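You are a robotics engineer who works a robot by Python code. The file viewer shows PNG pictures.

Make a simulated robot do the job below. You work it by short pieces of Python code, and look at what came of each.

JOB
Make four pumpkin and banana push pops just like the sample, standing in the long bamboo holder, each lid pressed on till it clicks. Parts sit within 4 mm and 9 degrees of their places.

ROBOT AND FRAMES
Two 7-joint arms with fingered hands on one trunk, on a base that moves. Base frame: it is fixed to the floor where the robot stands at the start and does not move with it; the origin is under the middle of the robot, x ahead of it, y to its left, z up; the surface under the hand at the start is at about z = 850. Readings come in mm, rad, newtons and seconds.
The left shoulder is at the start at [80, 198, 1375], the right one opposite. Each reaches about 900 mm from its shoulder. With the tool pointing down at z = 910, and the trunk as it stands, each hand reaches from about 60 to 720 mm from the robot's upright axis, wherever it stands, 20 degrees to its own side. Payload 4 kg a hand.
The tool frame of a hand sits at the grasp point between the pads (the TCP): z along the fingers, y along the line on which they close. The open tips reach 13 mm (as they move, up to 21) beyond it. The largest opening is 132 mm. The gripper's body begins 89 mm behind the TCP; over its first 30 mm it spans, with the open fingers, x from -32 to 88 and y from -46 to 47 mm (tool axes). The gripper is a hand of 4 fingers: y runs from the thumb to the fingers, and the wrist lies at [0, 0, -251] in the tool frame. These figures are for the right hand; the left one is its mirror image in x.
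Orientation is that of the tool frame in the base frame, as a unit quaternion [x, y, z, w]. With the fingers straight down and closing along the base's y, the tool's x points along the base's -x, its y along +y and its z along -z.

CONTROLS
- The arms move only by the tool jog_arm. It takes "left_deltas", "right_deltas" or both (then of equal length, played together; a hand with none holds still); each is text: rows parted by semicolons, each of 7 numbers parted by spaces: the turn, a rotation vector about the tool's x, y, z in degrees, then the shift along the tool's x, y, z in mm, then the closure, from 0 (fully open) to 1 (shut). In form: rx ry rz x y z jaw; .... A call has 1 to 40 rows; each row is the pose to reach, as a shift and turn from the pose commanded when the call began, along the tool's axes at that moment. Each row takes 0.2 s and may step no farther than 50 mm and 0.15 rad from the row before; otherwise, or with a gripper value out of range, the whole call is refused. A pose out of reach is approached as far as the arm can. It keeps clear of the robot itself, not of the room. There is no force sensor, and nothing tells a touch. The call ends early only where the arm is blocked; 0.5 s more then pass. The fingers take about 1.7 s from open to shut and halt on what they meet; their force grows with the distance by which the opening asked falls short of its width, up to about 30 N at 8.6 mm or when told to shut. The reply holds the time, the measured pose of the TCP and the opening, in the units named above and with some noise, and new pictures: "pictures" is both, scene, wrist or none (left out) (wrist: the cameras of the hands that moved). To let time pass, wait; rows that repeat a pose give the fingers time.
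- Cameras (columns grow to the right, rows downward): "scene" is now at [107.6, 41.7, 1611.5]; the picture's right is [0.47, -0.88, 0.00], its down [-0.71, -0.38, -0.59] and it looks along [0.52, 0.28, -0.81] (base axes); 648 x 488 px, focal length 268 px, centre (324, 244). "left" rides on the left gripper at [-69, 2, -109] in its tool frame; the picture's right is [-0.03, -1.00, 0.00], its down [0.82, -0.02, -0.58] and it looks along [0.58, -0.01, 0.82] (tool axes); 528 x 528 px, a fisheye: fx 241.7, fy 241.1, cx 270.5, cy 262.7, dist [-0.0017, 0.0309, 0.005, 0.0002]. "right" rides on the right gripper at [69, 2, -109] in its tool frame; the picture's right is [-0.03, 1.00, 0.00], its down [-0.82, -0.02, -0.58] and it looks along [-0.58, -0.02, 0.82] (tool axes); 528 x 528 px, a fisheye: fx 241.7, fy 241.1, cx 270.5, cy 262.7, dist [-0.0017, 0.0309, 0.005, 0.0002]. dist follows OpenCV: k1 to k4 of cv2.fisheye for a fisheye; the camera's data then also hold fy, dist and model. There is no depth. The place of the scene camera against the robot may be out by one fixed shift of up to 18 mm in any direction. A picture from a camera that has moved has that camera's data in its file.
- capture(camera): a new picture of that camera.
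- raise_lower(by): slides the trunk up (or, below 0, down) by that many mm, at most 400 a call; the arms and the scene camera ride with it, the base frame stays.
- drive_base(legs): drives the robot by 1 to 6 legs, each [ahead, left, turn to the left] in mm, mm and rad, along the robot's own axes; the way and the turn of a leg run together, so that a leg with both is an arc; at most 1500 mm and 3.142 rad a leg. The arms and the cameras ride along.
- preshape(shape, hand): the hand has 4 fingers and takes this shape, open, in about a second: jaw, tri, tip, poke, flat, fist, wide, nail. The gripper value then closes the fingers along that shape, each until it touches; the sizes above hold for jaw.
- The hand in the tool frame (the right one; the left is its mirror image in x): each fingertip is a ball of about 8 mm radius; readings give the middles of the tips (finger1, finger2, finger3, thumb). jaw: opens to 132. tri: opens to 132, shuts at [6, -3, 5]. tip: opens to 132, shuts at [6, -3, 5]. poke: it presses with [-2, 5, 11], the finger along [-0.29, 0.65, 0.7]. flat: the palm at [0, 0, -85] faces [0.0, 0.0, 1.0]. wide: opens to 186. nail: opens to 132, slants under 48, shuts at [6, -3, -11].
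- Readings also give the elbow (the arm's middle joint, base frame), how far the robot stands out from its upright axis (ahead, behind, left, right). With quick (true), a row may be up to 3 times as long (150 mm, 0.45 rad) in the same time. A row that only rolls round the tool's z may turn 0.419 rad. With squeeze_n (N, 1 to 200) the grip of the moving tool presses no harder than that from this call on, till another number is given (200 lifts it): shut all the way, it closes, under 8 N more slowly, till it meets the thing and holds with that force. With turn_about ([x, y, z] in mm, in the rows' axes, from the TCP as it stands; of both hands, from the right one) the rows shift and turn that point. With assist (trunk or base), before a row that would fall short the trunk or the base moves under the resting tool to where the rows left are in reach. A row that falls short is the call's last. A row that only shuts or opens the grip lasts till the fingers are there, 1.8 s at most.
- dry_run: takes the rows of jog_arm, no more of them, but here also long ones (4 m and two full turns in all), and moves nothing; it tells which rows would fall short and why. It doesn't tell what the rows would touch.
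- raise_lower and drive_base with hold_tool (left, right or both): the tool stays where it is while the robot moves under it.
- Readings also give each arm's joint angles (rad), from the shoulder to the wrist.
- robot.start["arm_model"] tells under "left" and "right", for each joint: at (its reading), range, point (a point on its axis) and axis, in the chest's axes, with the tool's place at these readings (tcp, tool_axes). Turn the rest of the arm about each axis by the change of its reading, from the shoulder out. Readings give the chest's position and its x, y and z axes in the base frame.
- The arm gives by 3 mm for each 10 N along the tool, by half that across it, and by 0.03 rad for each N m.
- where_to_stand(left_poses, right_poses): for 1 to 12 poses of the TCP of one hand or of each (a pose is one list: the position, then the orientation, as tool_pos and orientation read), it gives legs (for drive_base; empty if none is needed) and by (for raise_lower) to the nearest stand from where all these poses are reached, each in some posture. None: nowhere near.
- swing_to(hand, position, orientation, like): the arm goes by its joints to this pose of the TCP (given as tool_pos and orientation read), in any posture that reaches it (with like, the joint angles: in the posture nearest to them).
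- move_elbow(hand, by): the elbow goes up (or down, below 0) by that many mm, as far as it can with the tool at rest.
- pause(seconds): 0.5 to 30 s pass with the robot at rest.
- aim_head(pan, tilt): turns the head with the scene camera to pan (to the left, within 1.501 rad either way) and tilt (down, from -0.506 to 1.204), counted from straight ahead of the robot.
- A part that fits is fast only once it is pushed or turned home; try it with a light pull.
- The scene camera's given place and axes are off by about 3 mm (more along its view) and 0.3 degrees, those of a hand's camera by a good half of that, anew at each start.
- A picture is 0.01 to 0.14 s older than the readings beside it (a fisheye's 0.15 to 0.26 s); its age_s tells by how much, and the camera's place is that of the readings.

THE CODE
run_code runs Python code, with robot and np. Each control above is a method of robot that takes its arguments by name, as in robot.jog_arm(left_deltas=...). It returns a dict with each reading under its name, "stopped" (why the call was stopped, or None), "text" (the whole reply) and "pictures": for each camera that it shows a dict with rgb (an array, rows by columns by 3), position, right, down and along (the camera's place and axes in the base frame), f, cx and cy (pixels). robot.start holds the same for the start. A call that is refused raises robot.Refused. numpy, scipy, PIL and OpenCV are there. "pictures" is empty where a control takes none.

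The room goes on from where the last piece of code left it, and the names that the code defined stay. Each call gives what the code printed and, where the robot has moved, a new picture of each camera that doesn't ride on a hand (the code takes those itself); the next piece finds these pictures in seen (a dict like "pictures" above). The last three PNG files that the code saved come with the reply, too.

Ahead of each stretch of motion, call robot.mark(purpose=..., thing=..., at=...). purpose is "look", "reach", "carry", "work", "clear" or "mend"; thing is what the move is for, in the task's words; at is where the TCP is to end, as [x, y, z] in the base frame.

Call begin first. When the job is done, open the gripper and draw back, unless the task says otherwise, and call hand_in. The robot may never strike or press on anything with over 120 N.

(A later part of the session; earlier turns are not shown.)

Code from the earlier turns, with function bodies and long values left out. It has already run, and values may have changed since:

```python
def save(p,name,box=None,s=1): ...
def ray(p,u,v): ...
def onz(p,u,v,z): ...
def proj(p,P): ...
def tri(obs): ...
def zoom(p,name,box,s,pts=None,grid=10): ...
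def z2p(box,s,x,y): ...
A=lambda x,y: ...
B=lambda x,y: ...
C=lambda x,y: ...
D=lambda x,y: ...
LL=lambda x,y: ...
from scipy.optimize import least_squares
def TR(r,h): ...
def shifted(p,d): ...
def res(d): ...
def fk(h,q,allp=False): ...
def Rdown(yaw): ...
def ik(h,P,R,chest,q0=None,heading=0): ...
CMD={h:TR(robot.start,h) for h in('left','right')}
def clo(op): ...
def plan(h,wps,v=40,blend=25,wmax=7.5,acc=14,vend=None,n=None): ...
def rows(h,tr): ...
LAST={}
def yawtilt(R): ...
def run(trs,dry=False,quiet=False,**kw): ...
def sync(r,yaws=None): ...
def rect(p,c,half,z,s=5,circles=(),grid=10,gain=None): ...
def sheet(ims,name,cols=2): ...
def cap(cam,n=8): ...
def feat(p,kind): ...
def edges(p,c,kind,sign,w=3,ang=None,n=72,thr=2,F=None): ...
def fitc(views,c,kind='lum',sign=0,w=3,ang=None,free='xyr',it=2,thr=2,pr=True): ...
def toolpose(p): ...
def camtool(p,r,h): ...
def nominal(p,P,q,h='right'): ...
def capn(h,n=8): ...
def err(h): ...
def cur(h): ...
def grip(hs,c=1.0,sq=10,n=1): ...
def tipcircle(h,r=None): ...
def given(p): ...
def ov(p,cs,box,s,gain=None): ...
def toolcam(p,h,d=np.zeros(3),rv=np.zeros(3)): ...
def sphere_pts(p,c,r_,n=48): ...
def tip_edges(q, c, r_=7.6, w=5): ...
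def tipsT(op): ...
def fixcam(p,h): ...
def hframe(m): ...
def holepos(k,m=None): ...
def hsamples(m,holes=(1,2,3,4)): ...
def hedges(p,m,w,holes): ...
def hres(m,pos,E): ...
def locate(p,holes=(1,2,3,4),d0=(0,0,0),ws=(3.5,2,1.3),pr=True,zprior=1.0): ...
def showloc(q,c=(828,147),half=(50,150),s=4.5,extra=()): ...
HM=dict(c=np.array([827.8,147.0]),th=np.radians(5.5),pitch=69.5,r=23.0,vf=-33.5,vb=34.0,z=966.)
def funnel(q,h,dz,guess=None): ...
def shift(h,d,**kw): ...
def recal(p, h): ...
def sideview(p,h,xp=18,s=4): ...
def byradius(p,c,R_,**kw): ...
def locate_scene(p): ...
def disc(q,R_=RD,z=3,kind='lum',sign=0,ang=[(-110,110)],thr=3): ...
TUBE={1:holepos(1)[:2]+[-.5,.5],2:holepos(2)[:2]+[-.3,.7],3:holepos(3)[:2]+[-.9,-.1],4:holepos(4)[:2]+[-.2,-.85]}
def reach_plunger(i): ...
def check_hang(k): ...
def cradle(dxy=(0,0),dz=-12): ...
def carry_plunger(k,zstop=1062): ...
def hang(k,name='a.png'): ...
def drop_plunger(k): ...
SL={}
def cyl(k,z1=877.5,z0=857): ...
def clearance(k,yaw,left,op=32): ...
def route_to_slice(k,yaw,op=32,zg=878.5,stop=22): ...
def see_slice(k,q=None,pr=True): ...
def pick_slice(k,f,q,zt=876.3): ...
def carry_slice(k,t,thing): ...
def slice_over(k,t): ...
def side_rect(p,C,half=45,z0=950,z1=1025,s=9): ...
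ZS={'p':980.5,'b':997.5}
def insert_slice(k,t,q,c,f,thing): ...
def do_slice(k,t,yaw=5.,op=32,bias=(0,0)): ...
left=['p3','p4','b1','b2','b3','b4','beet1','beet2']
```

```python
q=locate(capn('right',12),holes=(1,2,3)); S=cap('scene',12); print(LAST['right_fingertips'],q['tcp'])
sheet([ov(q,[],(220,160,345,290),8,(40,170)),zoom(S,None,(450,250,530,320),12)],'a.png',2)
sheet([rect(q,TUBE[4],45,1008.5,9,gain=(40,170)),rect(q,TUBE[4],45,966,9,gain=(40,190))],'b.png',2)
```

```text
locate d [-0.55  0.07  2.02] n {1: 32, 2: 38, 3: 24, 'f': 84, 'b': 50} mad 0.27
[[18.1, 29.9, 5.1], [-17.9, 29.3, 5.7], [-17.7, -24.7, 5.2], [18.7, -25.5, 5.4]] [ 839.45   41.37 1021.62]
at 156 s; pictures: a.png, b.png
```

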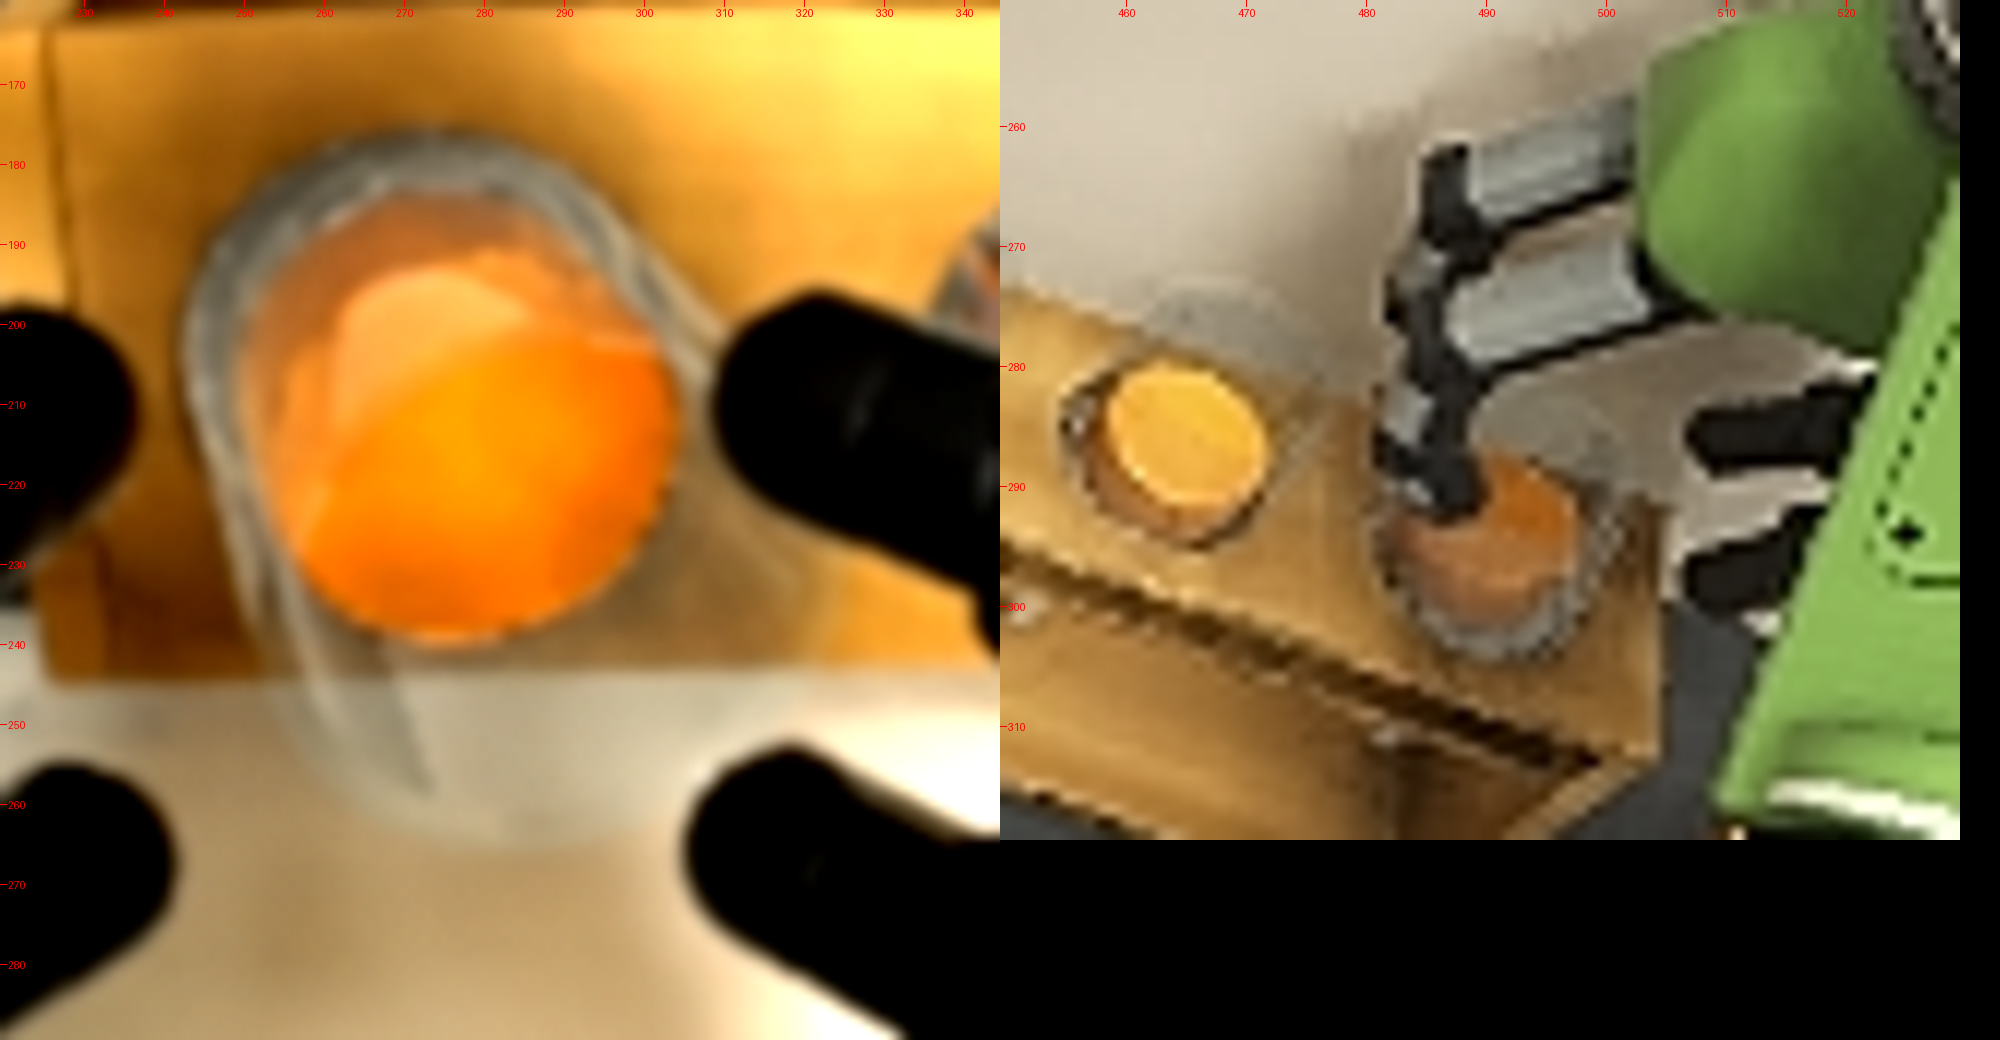

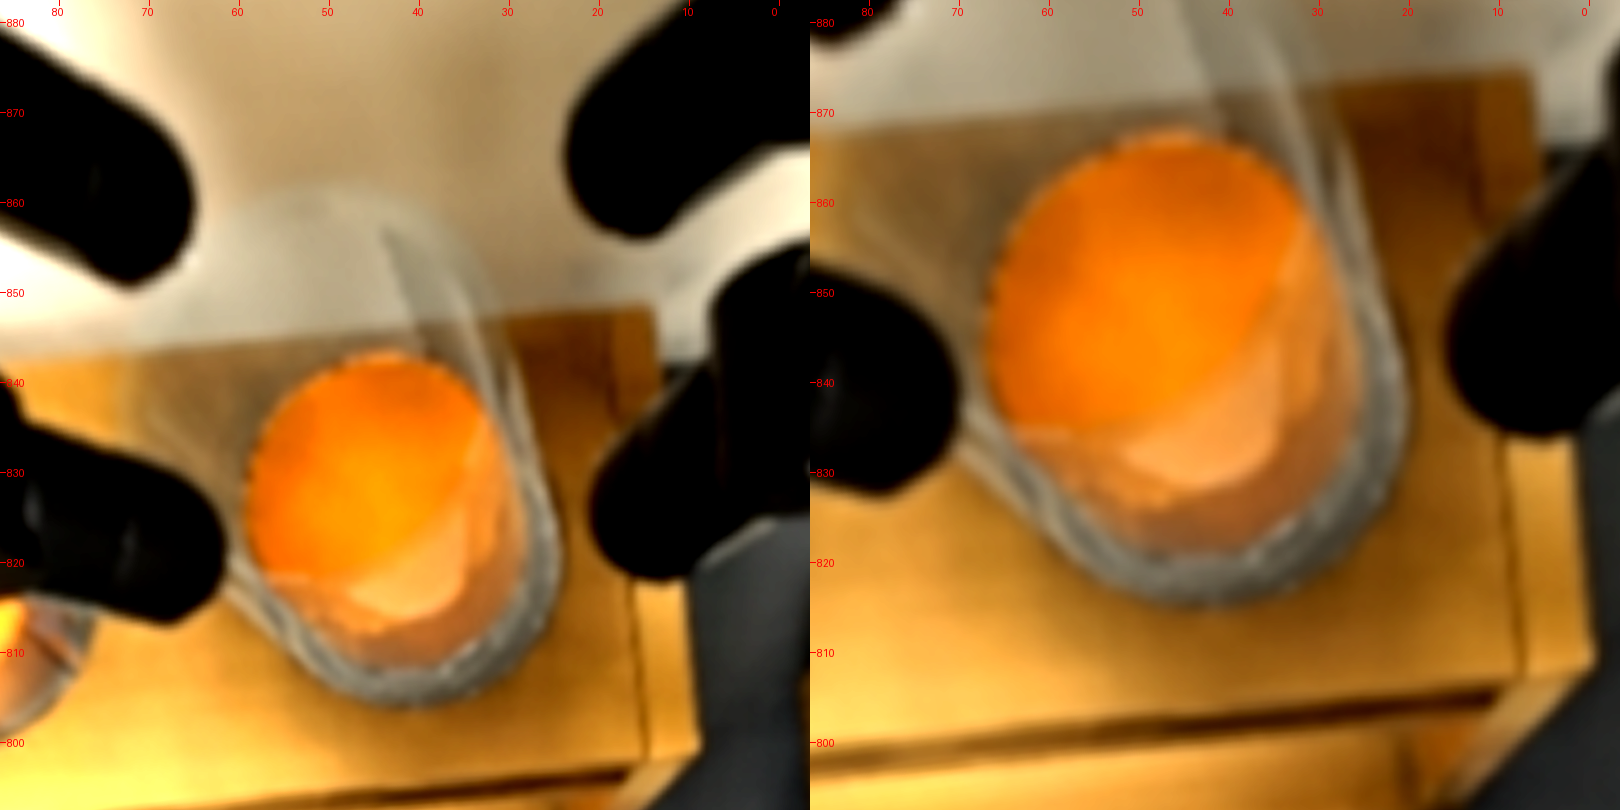

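```python
robot.mark(purpose='mend',thing='leaning push pop tube',at=[839,42,1028])
shift('right',[0,0,7],v=5)
q=locate(capn('right',8),holes=(1,2,3)); S=cap('scene',8); print(LAST['right_fingertips'],q['tcp'])
sheet([ov(q,[(*TUBE[4],1008.5,22.1),(*TUBE[4],980.5,18)],(210,150,345,290),7,(30,190)),zoom(S,None,(450,250,530,320),12)],'a.png',2)
```

```text
right 2 rows t 157.4 pos [ 839.    40.5 1026.9] err [-0.81 -2.37  0.61] ypr [ 5.04 -0.11 -0.12] open 34.8 q [0.04, 0.41, 0.466, 1.087, 2.105, 2.566, 0.407]
locate d [ 0.23  1.16 -1.61] n {1: 35, 2: 37, 3: 23, 'f': 84, 'b': 47} mad 0.19
[[18.2, 25.7, 6.0], [-18.1, 26.5, 5.5], [-17.7, -24.7, 5.2], [18.7, -25.5, 5.4]] [ 839.23   41.66 1025.29]
at 157 s; pictures: scene, a.png
```

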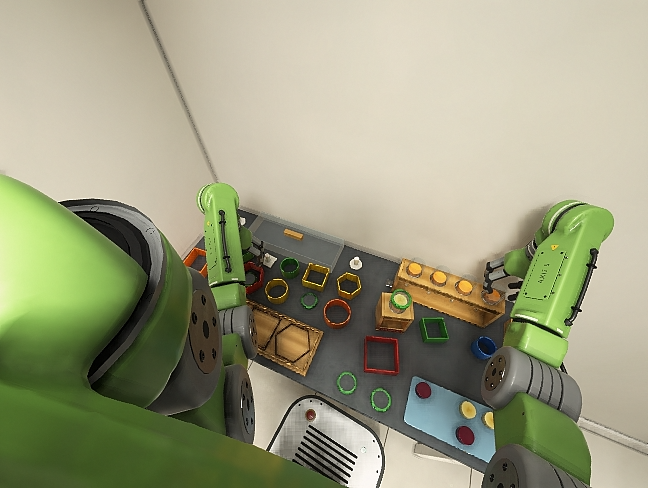

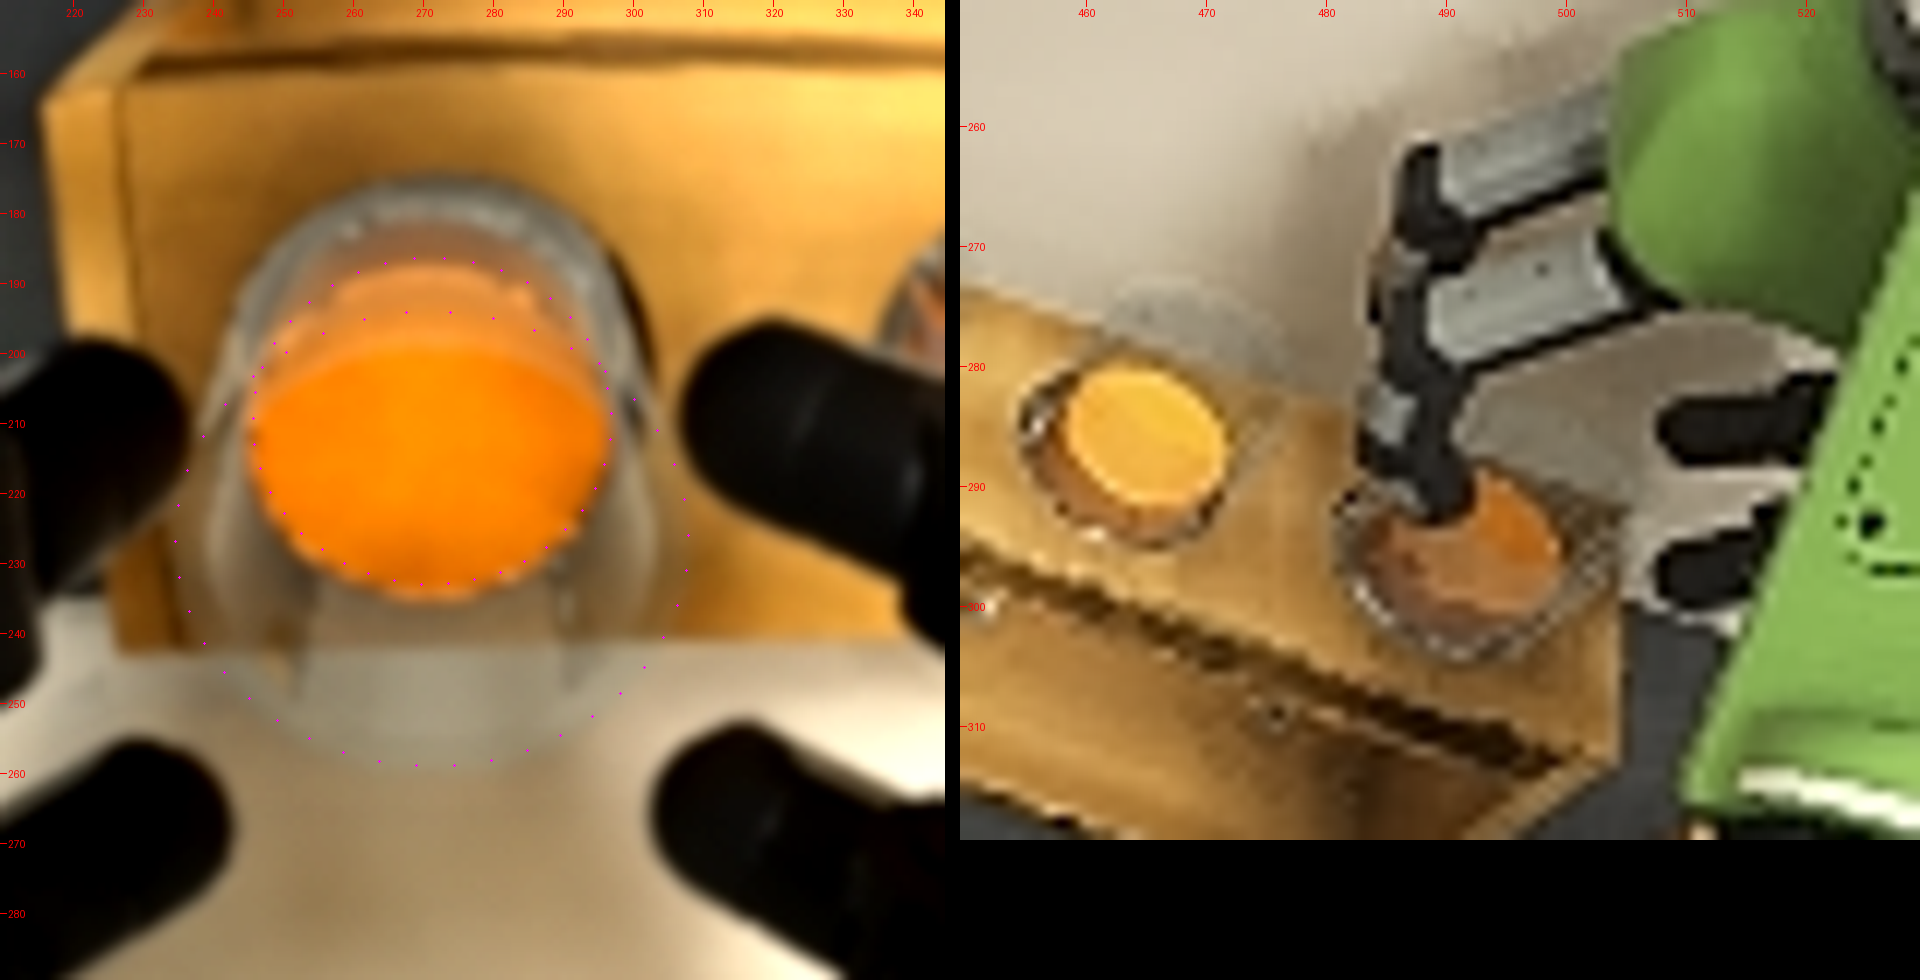

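```python
_locate=locate
def locate(p,holes=(1,2,3,4),pr=True,**kw):
    q=_locate(p,holes=holes,pr=False,**kw); h=p.get('cam')
    if h in CMD and 'tcp' in p and np.linalg.norm(CMD[h][0]-p['tcp'])<8:
        zp=(CMD[h][0][2]+ZOFF[h]-p['tcp'][2])*.5; dz=.3*q['d'][2]+.7*zp
        E=[(k,ray(q,*e)) for k,e in q['E']]
        o=least_squares(lambda v:hres(HM,p['position']+np.r_[v,dz],E),q['d'][:2],loss='cauchy',f_scale=.3)
        d=np.r_[o.x,dz]; Eu=q['E']; free=q['d']; q=shifted(p,d); q['E']=Eu; q['d']=d; q['tcp']=p['tcp']+d
        if pr: print('locate d',d,'(free',free,') n',len(Eu),'mad %.2f'%np.median(np.abs(o.fun)))
    return q
ZOFF={'right':0.,'left':1.5}
def insert_slice(k,t,q,c,f,thing):
    e=TUBE[t]-(c[:2]+f[:2])/2; cc=CMD['right'][0]; d=np.r_[e*.7,1022.3-cc[2]]
    if np.linalg.norm(e)>3: raise RuntimeError('far')
    run({'right':plan('right',[(cc+[d[0],d[1],-1.5],),(cc+d,)],v=4,blend=0,acc=4)})
    q2,c2,f2,im=slice_over(k,t)
    rel1=q['R'].T@(f[:3]-q['tcp']); rel2=q2['R'].T@(f2[:3]-q2['tcp']); print('in-hand change',rel2-rel1,f2[3]-f[3])
    if np.linalg.norm((rel2-rel1)[:2])>1.0 or np.linalg.norm(TUBE[t]-(c2[:2]+f2[:2])/2)>2:
        im.save('a.png'); raise RuntimeError('check')
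    robot.mark(purpose='clear',thing=thing,at=list(cur('right')))
    run({'right':[(CMD['right'][0],CMD['right'][1],clo(32))]})
    q3=locate(capn('right'),holes=[j for j in(1,2,3,4) if j!=t])
    z=ZS[k[0]]
    f3=fitc([q3],(*TUBE[t],z,SL[k][2]),'rb',-1,w=3,ang=[(-110,110)],pr=False); print('seated',f3,f3[:2]-TUBE[t])
    sheet([im,ov(q3,[(*TUBE[t],z,SL[k][2]),(*TUBE[t],1008.5,22.1)],(200,160,340,290),6)],'a.png',2)
    return q3
q3=do_slice('b1',1,yaw=5,op=30)
```

```text
12 rows every row is in reach
right fingertips at the last pose, as now bent (base frame): [[543.0, 31.0, 894.0], [579.0, 34.0, 895.0], [583.0, -17.0, 895.0], [547.0, -20.0, 895.0]]
right 12 rows t 160.2 pos [562.8   6.2 901. ] err [-2.   -1.97  0.5 ] ypr [ 5.04  0.01 -0.11] open 29.6 q [0.225, -0.496, 0.415, 1.906, 2.299, 2.302, 0.417]
b1 [562.74   6.46 877.5   16.66] rel [-0.06  0.26]
right 3 rows t 161.3 pos [564.4   7.8 875.9] err [-0.74 -0.63  0.1 ] ypr [ 4.93  0.12 -0.11] open 29.6 q [0.216, -0.464, 0.349, 1.869, 2.374, 2.185, 0.499]
right 1 rows t 162.4 pos [564.4   7.3 875.5] err [-0.74 -1.13 -0.3 ] ypr [ 4.93  0.12 -0.11] open 19.2 q [0.22, -0.464, 0.347, 1.869, 2.374, 2.183, 0.499]
[[18.9, 14.3, 4.3], [-18.1, 14.4, 3.8], [-17.9, -14.5, 4.0], [18.1, -15.2, 4.0]] [ 0.38  0.06 23.38]
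17 rows every row is in reach
right fingertips at the last pose, as now bent (base frame): [[799.0, 264.0, 1025.0], [835.0, 267.0, 1025.0], [838.0, 238.0, 1025.0], [802.0, 234.0, 1025.0]]
right 17 rows t 166.7 pos [ 818.7  251.5 1029.6] err [-1.29 -1.91  0.1 ] ypr [ 5.04  0.01 -0.11] open 19.3 q [-0.365, 0.536, 0.304, 1.124, 2.101, 2.569, 0.81]
locate d [ 0.15  1.6  -0.23] (free [ 0.29  1.33 -0.66] ) n 206 mad 0.23
tips [ 818.29  252.98 1029.87] [ 0.57 -0.08 23.46] top fit [ 818.94  252.79 1029.87   17.09] to go (tips) [-0.88 -0.95] (top) [-1.53 -0.75] cmd-true [1.14 0.3  0.13]
right 3 rows t 167.8 pos [ 819.7  251.4 1021.3] err [ 0.55 -1.41 -1.  ] ypr [ 5.04  0.12 -0.11] open 19.3 q [-0.365, 0.536, 0.281, 1.129, 2.128, 2.538, 0.836]
locate d [-1.65  0.2   0.38] (free [-1.56  0.05  0.11] ) n 206 mad 0.20
tips [ 817.49  251.48 1022.18] [ 0.57 -0.08 23.46] top fit [ 818.32  251.12 1022.18   16.9 ] to go (tips) [-0.08  0.55] (top) [-0.91  0.91] cmd-true [1.1  1.21 0.62]
in-hand change [-0.16 -0.18 -0.  ] -0.18450735519571282
right 1 rows t 169.1 pos [ 819.3  251.6 1021.4] err [ 0.15 -1.21 -0.9 ] ypr [ 4.93  0.12 -0.11] open 31.4 q [-0.365, 0.536, 0.283, 1.131, 2.126, 2.539, 0.834]
locate d [-1.62  0.23  0.37] (free [-1.54  0.06  0.17] ) n 201 mad 0.24
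seated [818.94 252.75 997.5   17.17] [1.53 0.71]
at 169 s; pictures: scene, b.png, a.png
```

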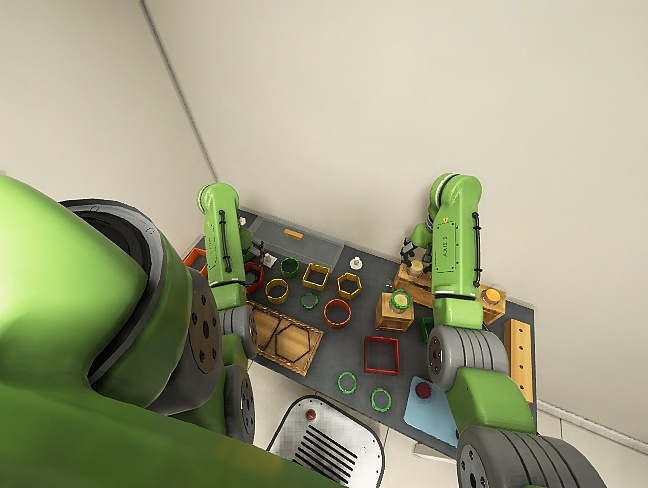

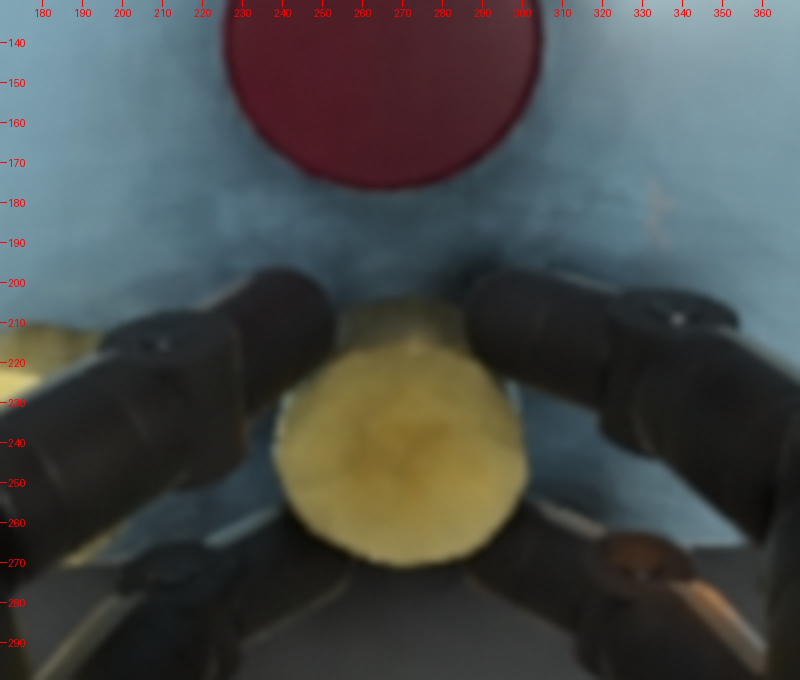

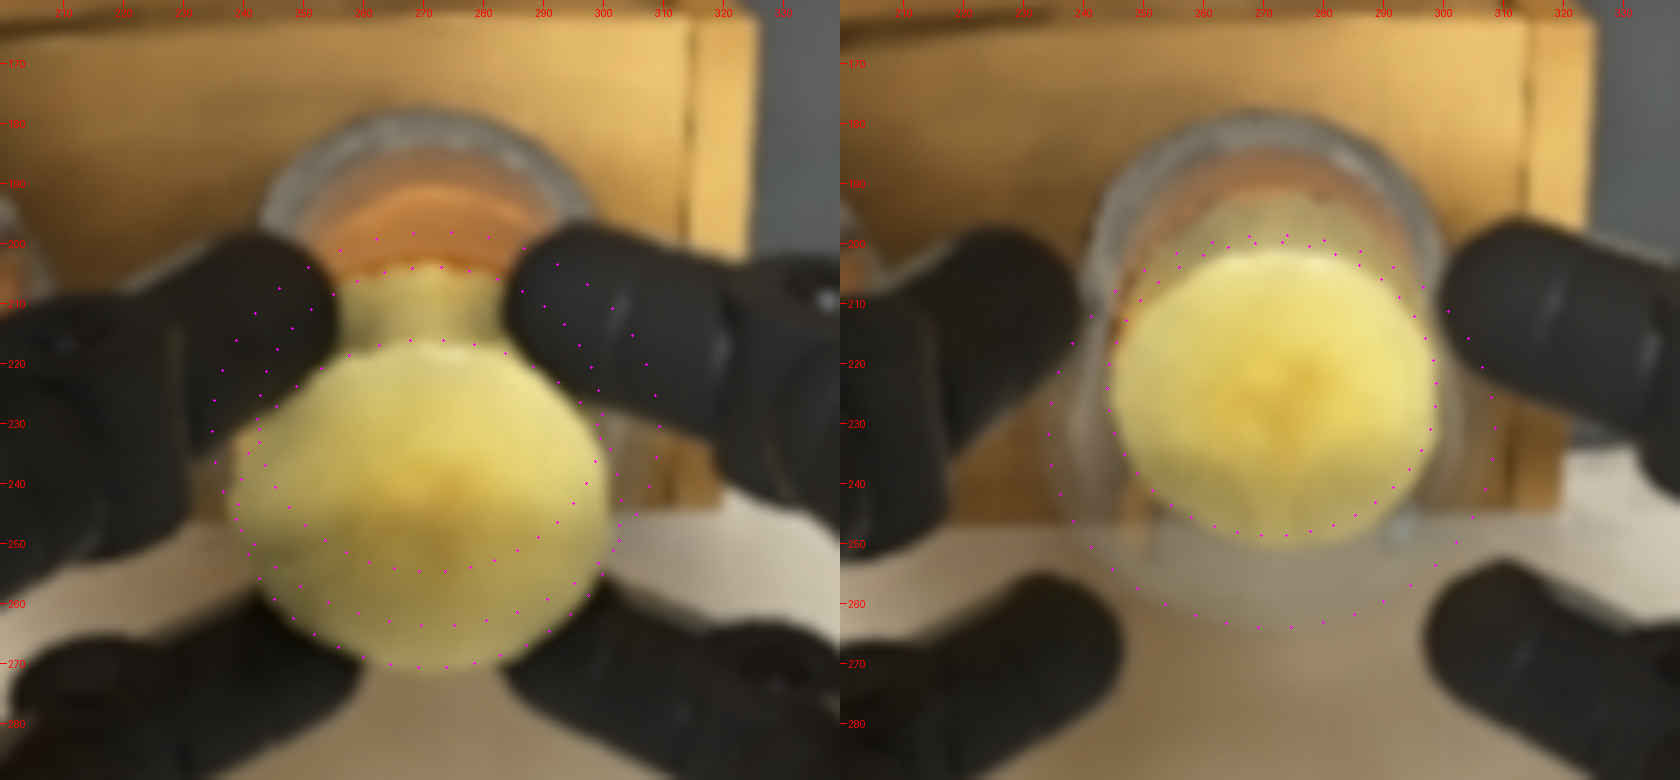

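```python
def do_slice(k,t,yaw=5.,op=31,bias=(0,0)):
    thing='pumpkin slice' if k[0]=='p' else 'banana slice'
    robot.mark(purpose='reach',thing=thing,at=[*SL[k][:2],876.5])
    tr=route_to_slice(k,yaw,op); d=run({'right':tr},dry=True)
    if 'every row' not in d['text']: raise RuntimeError
    run({'right':tr}); q,f=see_slice(k)
    if np.linalg.norm(f[:2]-q['tcp'][:2])>4.5 or abs(f[3]-SL[k][2])>1.2: save(q,'a.png',s=2); raise RuntimeError('slice')
    f[:2]+=np.array(bias)+[.4,0]
    g=pick_slice(k,f,q); zoom(g,'b.png',(170,130,370,300),4)
    tc=tipcircle('right')[0]
    if abs(tc[2]-23.4)>1.2: raise RuntimeError('grip')
    carry_slice(k,t,thing); q,c,f,im=slice_over(k,t); im.save('a.png')
    if np.linalg.norm(c[:2]-f[:2])>2 or abs(f[3]-SL[k][2])>1: raise RuntimeError('pose in hand')
    return insert_slice(k,t,q,c,f,thing)
q3=do_slice('b2',2,yaw=3)
```

```text
15 rows every row is in reach
right fingertips at the last pose, as now bent (base frame): [[550.0, -26.0, 895.0], [586.0, -25.0, 895.0], [588.0, -71.0, 895.0], [551.0, -72.0, 895.0]]
right 15 rows t 173.3 pos [568.9 -48.4 900.8] err [-1.42 -1.74  0.3 ] ypr [3.09 0.34 0.12] open 32.1 q [0.417, -0.442, 0.452, 1.817, 2.29, 2.316, 0.25]
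b2 [568.69 -48.42 877.5   17.45] rel [-0.21 -0.02]
right 3 rows t 174.4 pos [569.2 -48.8 875.4] err [-1.31 -2.12 -0.6 ] ypr [3.09 0.34 0.12] open 32.1 q [0.417, -0.41, 0.386, 1.784, 2.363, 2.201, 0.325]
right 1 rows t 175.5 pos [569.  -48.8 875.5] err [-1.51 -2.12 -0.5 ] ypr [3.09 0.34 0.12] open 18.5 q [0.417, -0.412, 0.386, 1.785, 2.365, 2.201, 0.325]
[[18.2, 13.8, 3.5], [-18.0, 12.3, 2.8], [-17.6, -14.9, 4.0], [17.1, -14.0, 4.0]] [ 0.04 -0.2  22.45]
16 rows every row is in reach
right fingertips at the last pose, as now bent (base frame): [[806.0, 195.0, 1025.0], [842.0, 196.0, 1026.0], [844.0, 169.0, 1025.0], [808.0, 167.0, 1025.0]]
right 16 rows t 179.9 pos [ 825.9  182.4 1029. ] err [-0.53 -1.75 -0.5 ] ypr [ 4.93 -0.1  -0.23] open 17.2 q [-0.236, 0.45, 0.389, 1.145, 2.056, 2.621, 0.637]
locate d [-1.16  0.35  0.06] (free [-1.07  0.14 -0.38] ) n 193 mad 0.29
tips [ 824.28  182.8  1029.56] [ 0.46  0.09 22.12] top fit [ 823.71  182.12 1029.56   17.7 ] to go (tips) [-0.07 -0.26] (top) [0.49 0.42] cmd-true [1.69 1.4  0.44]
right 3 rows t 180.8 pos [ 826.1  182.3 1022.2] err [-0.47 -1.91 -0.1 ] ypr [ 5.04  0.01 -0.23] open 17.1 q [-0.236, 0.456, 0.361, 1.154, 2.086, 2.588, 0.667]
locate d [-1.17 -1.41  0.5 ] (free [-1.43 -1.12  1.54] ) n 193 mad 0.23
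tips [ 824.56  181.06 1023.2 ] [ 0.36  0.19 22.2 ] top fit [ 823.73  180.15 1023.2    17.77] to go (tips) [-0.35  1.49] (top) [0.48 2.39] cmd-true [ 1.64  3.31 -0.4 ]
in-hand change [ 0.19 -0.09  0.  ] 0.06506505595693923
right 1 rows t 182.2 pos [ 826.3  182.3 1022.6] err [-0.27 -1.91  0.3 ] ypr [ 4.93 -0.1  -0.23] open 30.5 q [-0.236, 0.454, 0.363, 1.154, 2.084, 2.588, 0.665]
locate d [-1.35  0.14 -0.26] (free [-1.27 -0.   -0.52] ) n 181 mad 0.13
seated [824.84 183.36 997.5   18.06] [0.63 0.82]
at 182 s; pictures: scene, b.png, a.png
```

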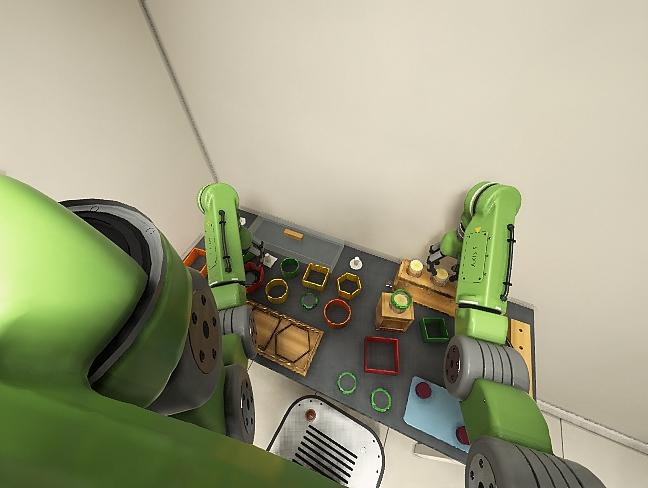

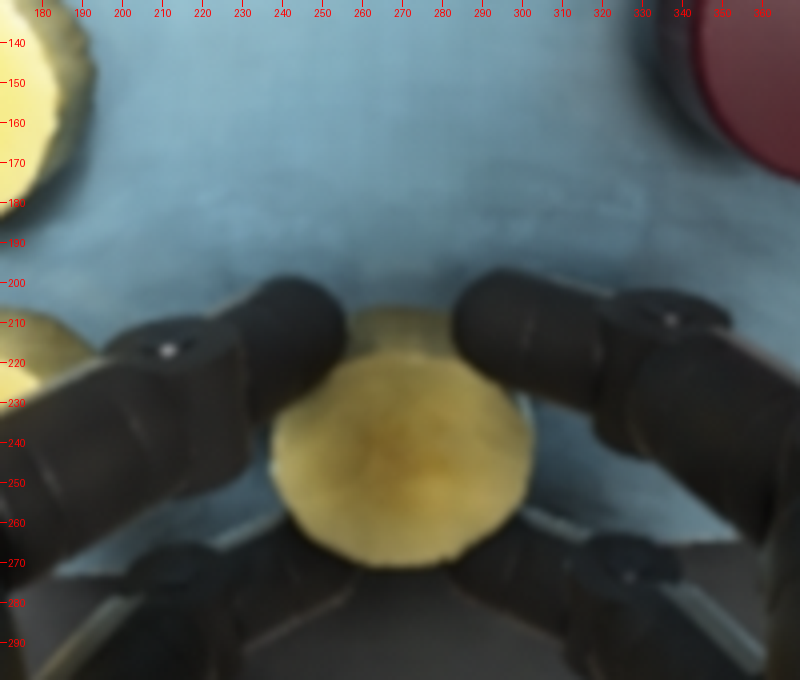

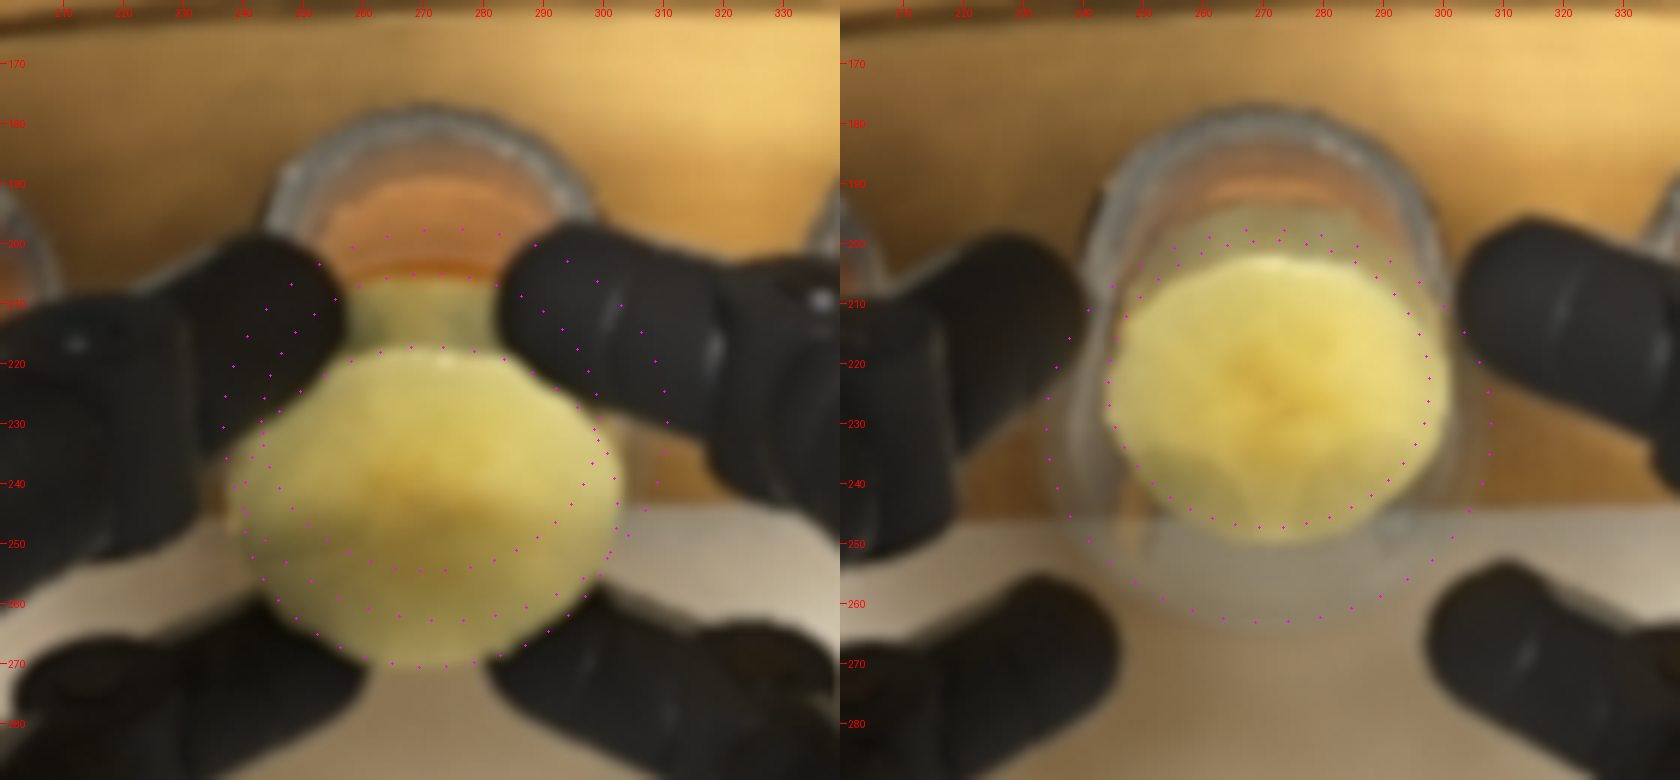

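```python
q3=do_slice('b3',3,yaw=2)
```

```text
15 rows every row is in reach
right fingertips at the last pose, as now bent (base frame): [[550.0, -84.0, 895.0], [586.0, -84.0, 895.0], [588.0, -131.0, 895.0], [552.0, -131.0, 895.0]]
right 15 rows t 186.2 pos [ 569.5 -107.6  901.3] err [-1.26 -1.93  0.8 ] ypr [2.29 0.34 0.01] open 31.7 q [0.597, -0.374, 0.497, 1.703, 2.29, 2.313, 0.087]
b3 [ 569.05 -107.84  877.5    17.42] rel [-0.45 -0.24]
right 3 rows t 187.1 pos [ 568.8 -107.9  875. ] err [-1.91 -1.99 -0.5 ] ypr [2.29 0.34 0.01] open 31.7 q [0.599, -0.347, 0.428, 1.677, 2.365, 2.196, 0.161]
right 1 rows t 188.2 pos [ 568.7 -107.9  875.1] err [-2.01 -1.99 -0.4 ] ypr [2.29 0.23 0.  ] open 15.5 q [0.599, -0.347, 0.426, 1.677, 2.367, 2.194, 0.161]
[[17.9, 14.2, 4.2], [-18.0, 13.3, 4.6], [-18.2, -14.5, 5.1], [18.0, -13.2, 4.3]] [-0.15 -0.16 22.71]
16 rows every row is in reach
right fingertips at the last pose, as now bent (base frame): [[812.0, 124.0, 1025.0], [848.0, 126.0, 1025.0], [850.0, 99.0, 1024.0], [814.0, 97.0, 1025.0]]
right 16 rows t 192.4 pos [ 830.6  112.1 1028.1] err [-1.63 -1.5  -1.4 ] ypr [ 5.04  0.01 -0.23] open 15.1 q [-0.099, 0.408, 0.436, 1.147, 2.042, 2.639, 0.487]
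locate d [-0.6   1.5   0.83] (free [-0.65  1.35  1.13] ) n 208 mad 0.30
tips [ 830.3   113.06 1029.43] [-0.25 -0.56 22.47] top fit [ 829.69  113.17 1029.43   17.84] to go (tips) [-0.1  -1.01] (top) [ 0.5  -1.12] cmd-true [ 2.23 -0.    0.57]
right 3 rows t 193.4 pos [ 829.1  111.2 1021.2] err [-3.27 -1.65 -1.1 ] ypr [ 5.04  0.12 -0.22] open 15.4 q [-0.098, 0.412, 0.41, 1.157, 2.068, 2.606, 0.513]
locate d [1.27 0.58 0.81] (free [1.15 0.23 1.43] ) n 207 mad 0.23
tips [ 830.26  111.73 1022.51] [ 0.12 -0.04 22.76] top fit [ 830.17  111.54 1022.51   17.82] to go (tips) [-0.06  0.32] (top) [0.03 0.51] cmd-true [2.   1.07 0.29]
in-hand change [-0.12  0.17  0.  ] -0.026728130634030123
right 1 rows t 194.7 pos [ 828.8  111.1 1021. ] err [-3.57 -1.75 -1.3 ] ypr [ 5.04  0.12 -0.22] open 31.9 q [-0.098, 0.412, 0.41, 1.157, 2.068, 2.608, 0.511]
locate d [1.07 0.39 0.56] (free [1.12 0.5  0.36] ) n 195 mad 0.20
seated [831.81 111.22 997.5   17.84] [ 1.61 -0.84]
at 195 s; pictures: scene, b.png, a.png
```

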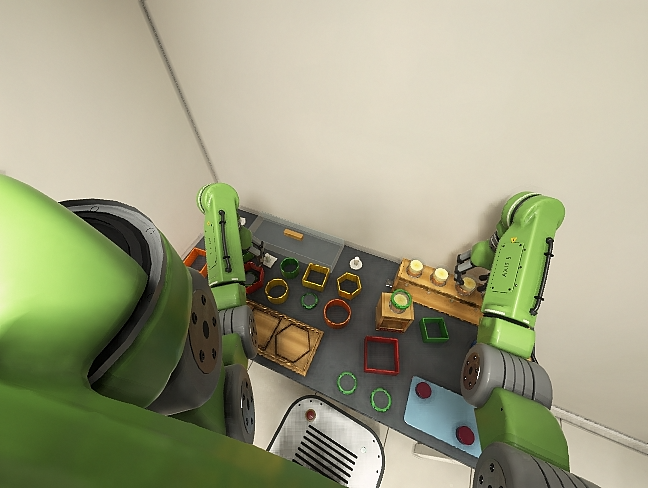

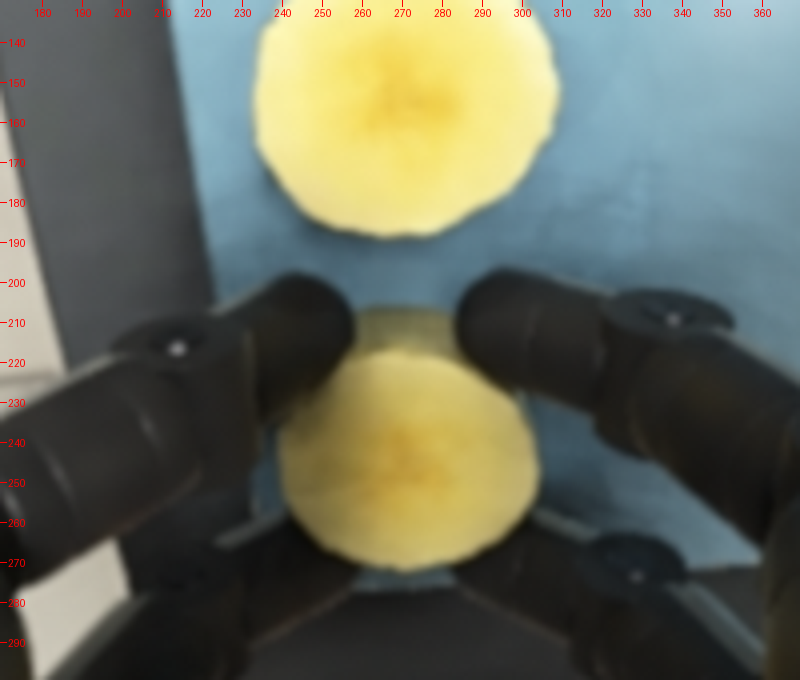

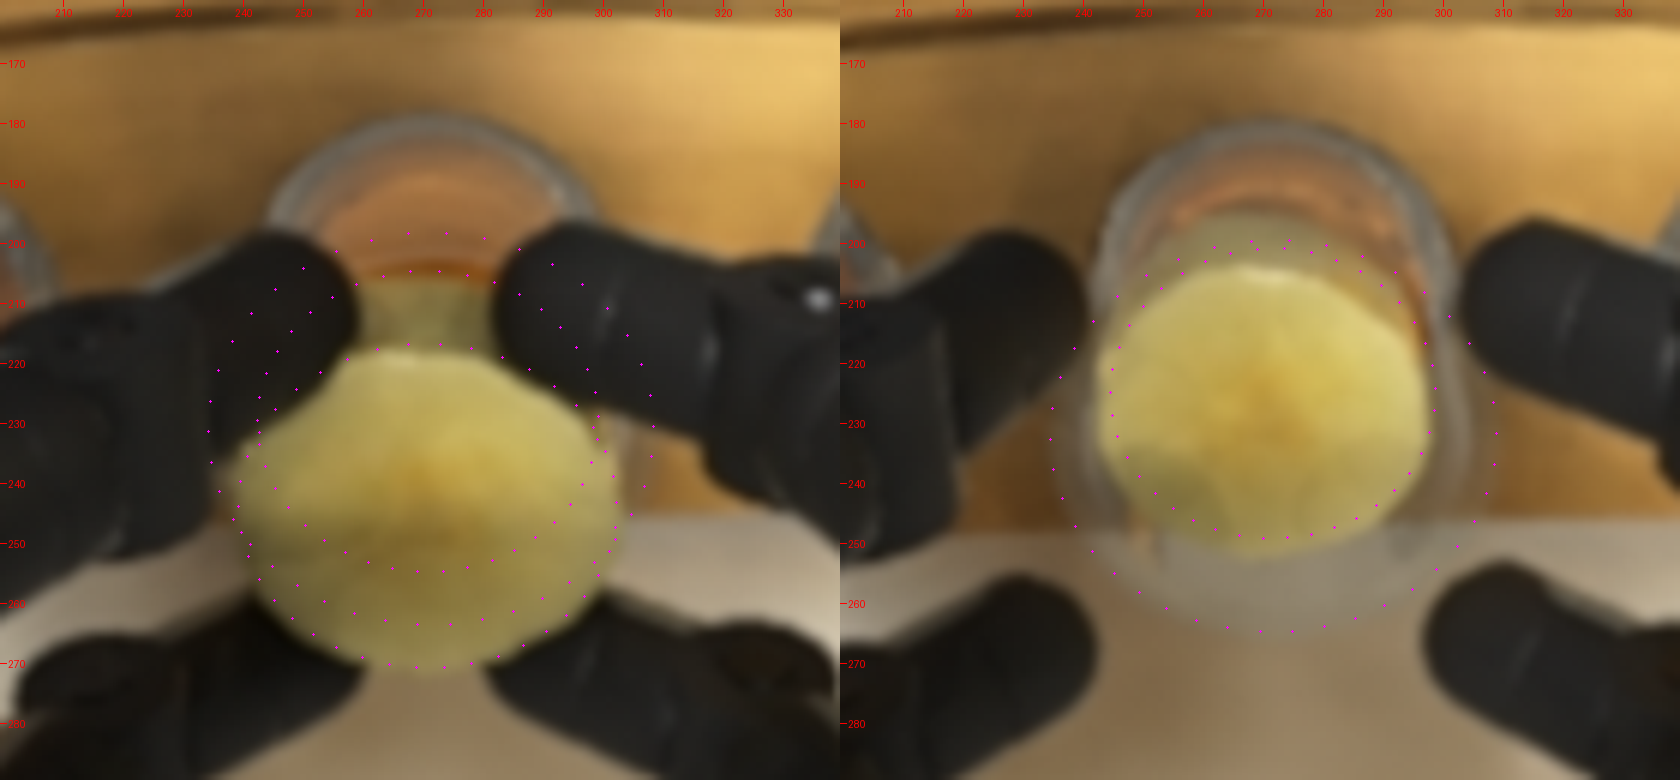

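```python
q3=do_slice('b4',4,yaw=5,op=33)
```

```text
15 rows every row is in reach
right fingertips at the last pose, as now bent (base frame): [[499.0, -84.0, 895.0], [535.0, -83.0, 895.0], [540.0, -131.0, 895.0], [502.0, -132.0, 895.0]]
right 15 rows t 198.1 pos [ 519.5 -107.9  899.4] err [-1.45 -2.12 -1.1 ] ypr [ 5.04  0.01 -0.11] open 34.1 q [0.707, -0.506, 0.503, 1.817, 2.313, 2.281, -0.052]
b4 [ 516.11 -109.5   877.5    17.12] rel [-3.39 -1.6 ]
right 3 rows t 199.0 pos [ 515.6 -110.3  878.3] err [-2.36 -2.92  0.9 ] ypr [ 5.04  0.12 -0.11] open 34.1 q [0.721, -0.482, 0.442, 1.791, 2.377, 2.178, 0.002]
right 1 rows t 200.7 pos [ 516.9 -109.4  878.7] err [-1.06 -2.02  1.3 ] ypr [ 5.04  0.12 -0.22] open 17.0 q [0.717, -0.482, 0.44, 1.791, 2.379, 2.175, 0.007]
[[18.9, 13.3, 4.0], [-18.1, 14.0, 4.0], [-18.3, -12.8, 3.6], [19.0, -13.6, 4.4]] [ 0.39  0.12 22.92]
16 rows every row is in reach
right fingertips at the last pose, as now bent (base frame): [[820.0, 52.0, 1025.0], [855.0, 57.0, 1025.0], [858.0, 30.0, 1025.0], [821.0, 25.0, 1025.0]]
right 16 rows t 204.3 pos [ 838.9   41.4 1028.9] err [-1.19 -1.53 -0.6 ] ypr [ 5.04  0.12 -0.22] open 15.9 q [0.037, 0.443, 0.405, 1.133, 2.061, 2.618, 0.368]
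locate d [0.66 1.78 1.21] (free [0.24 0.56 3.34] ) n 220 mad 0.42
tips [ 838.79   43.67 1030.61] [ 0.72  0.55 22.66] top fit [ 837.67   43.04 1030.61   16.9 ] to go (tips) [-1.3  -2.05] (top) [-0.18 -1.42] cmd-true [ 0.54 -0.25 -0.61]
right 3 rows t 205.2 pos [ 839.3   40.5 1021.8] err [-0.27 -1.22 -0.5 ] ypr [ 5.04  0.12 -0.22] open 15.2 q [0.042, 0.443, 0.38, 1.145, 2.087, 2.583, 0.391]
locate d [-1.29  0.66  0.56] (free [-1.45  0.25  1.27] ) n 218 mad 0.28
tips [ 837.25   41.65 1022.86] [ 0.72  0.55 22.66] top fit [ 836.12   40.96 1022.86   16.93] to go (tips) [ 0.24 -0.03] (top) [1.37 0.66] cmd-true [ 1.56  0.56 -0.06]
in-hand change [ 0.01 -0.05  0.  ] 0.028017442780388535
right 1 rows t 206.6 pos [ 839.2   40.4 1021.7] err [-0.37 -1.32 -0.6 ] ypr [ 5.04  0.12 -0.22] open 30.4 q [0.042, 0.443, 0.38, 1.145, 2.087, 2.583, 0.391]
locate d [-1.38  0.02  0.11] (free [-1.28  0.33 -0.33] ) n 220 mad 0.25
seated [837.23  42.44 997.5   17.97] [-0.26  0.82]
at 207 s; pictures: scene, b.png, a.png
```

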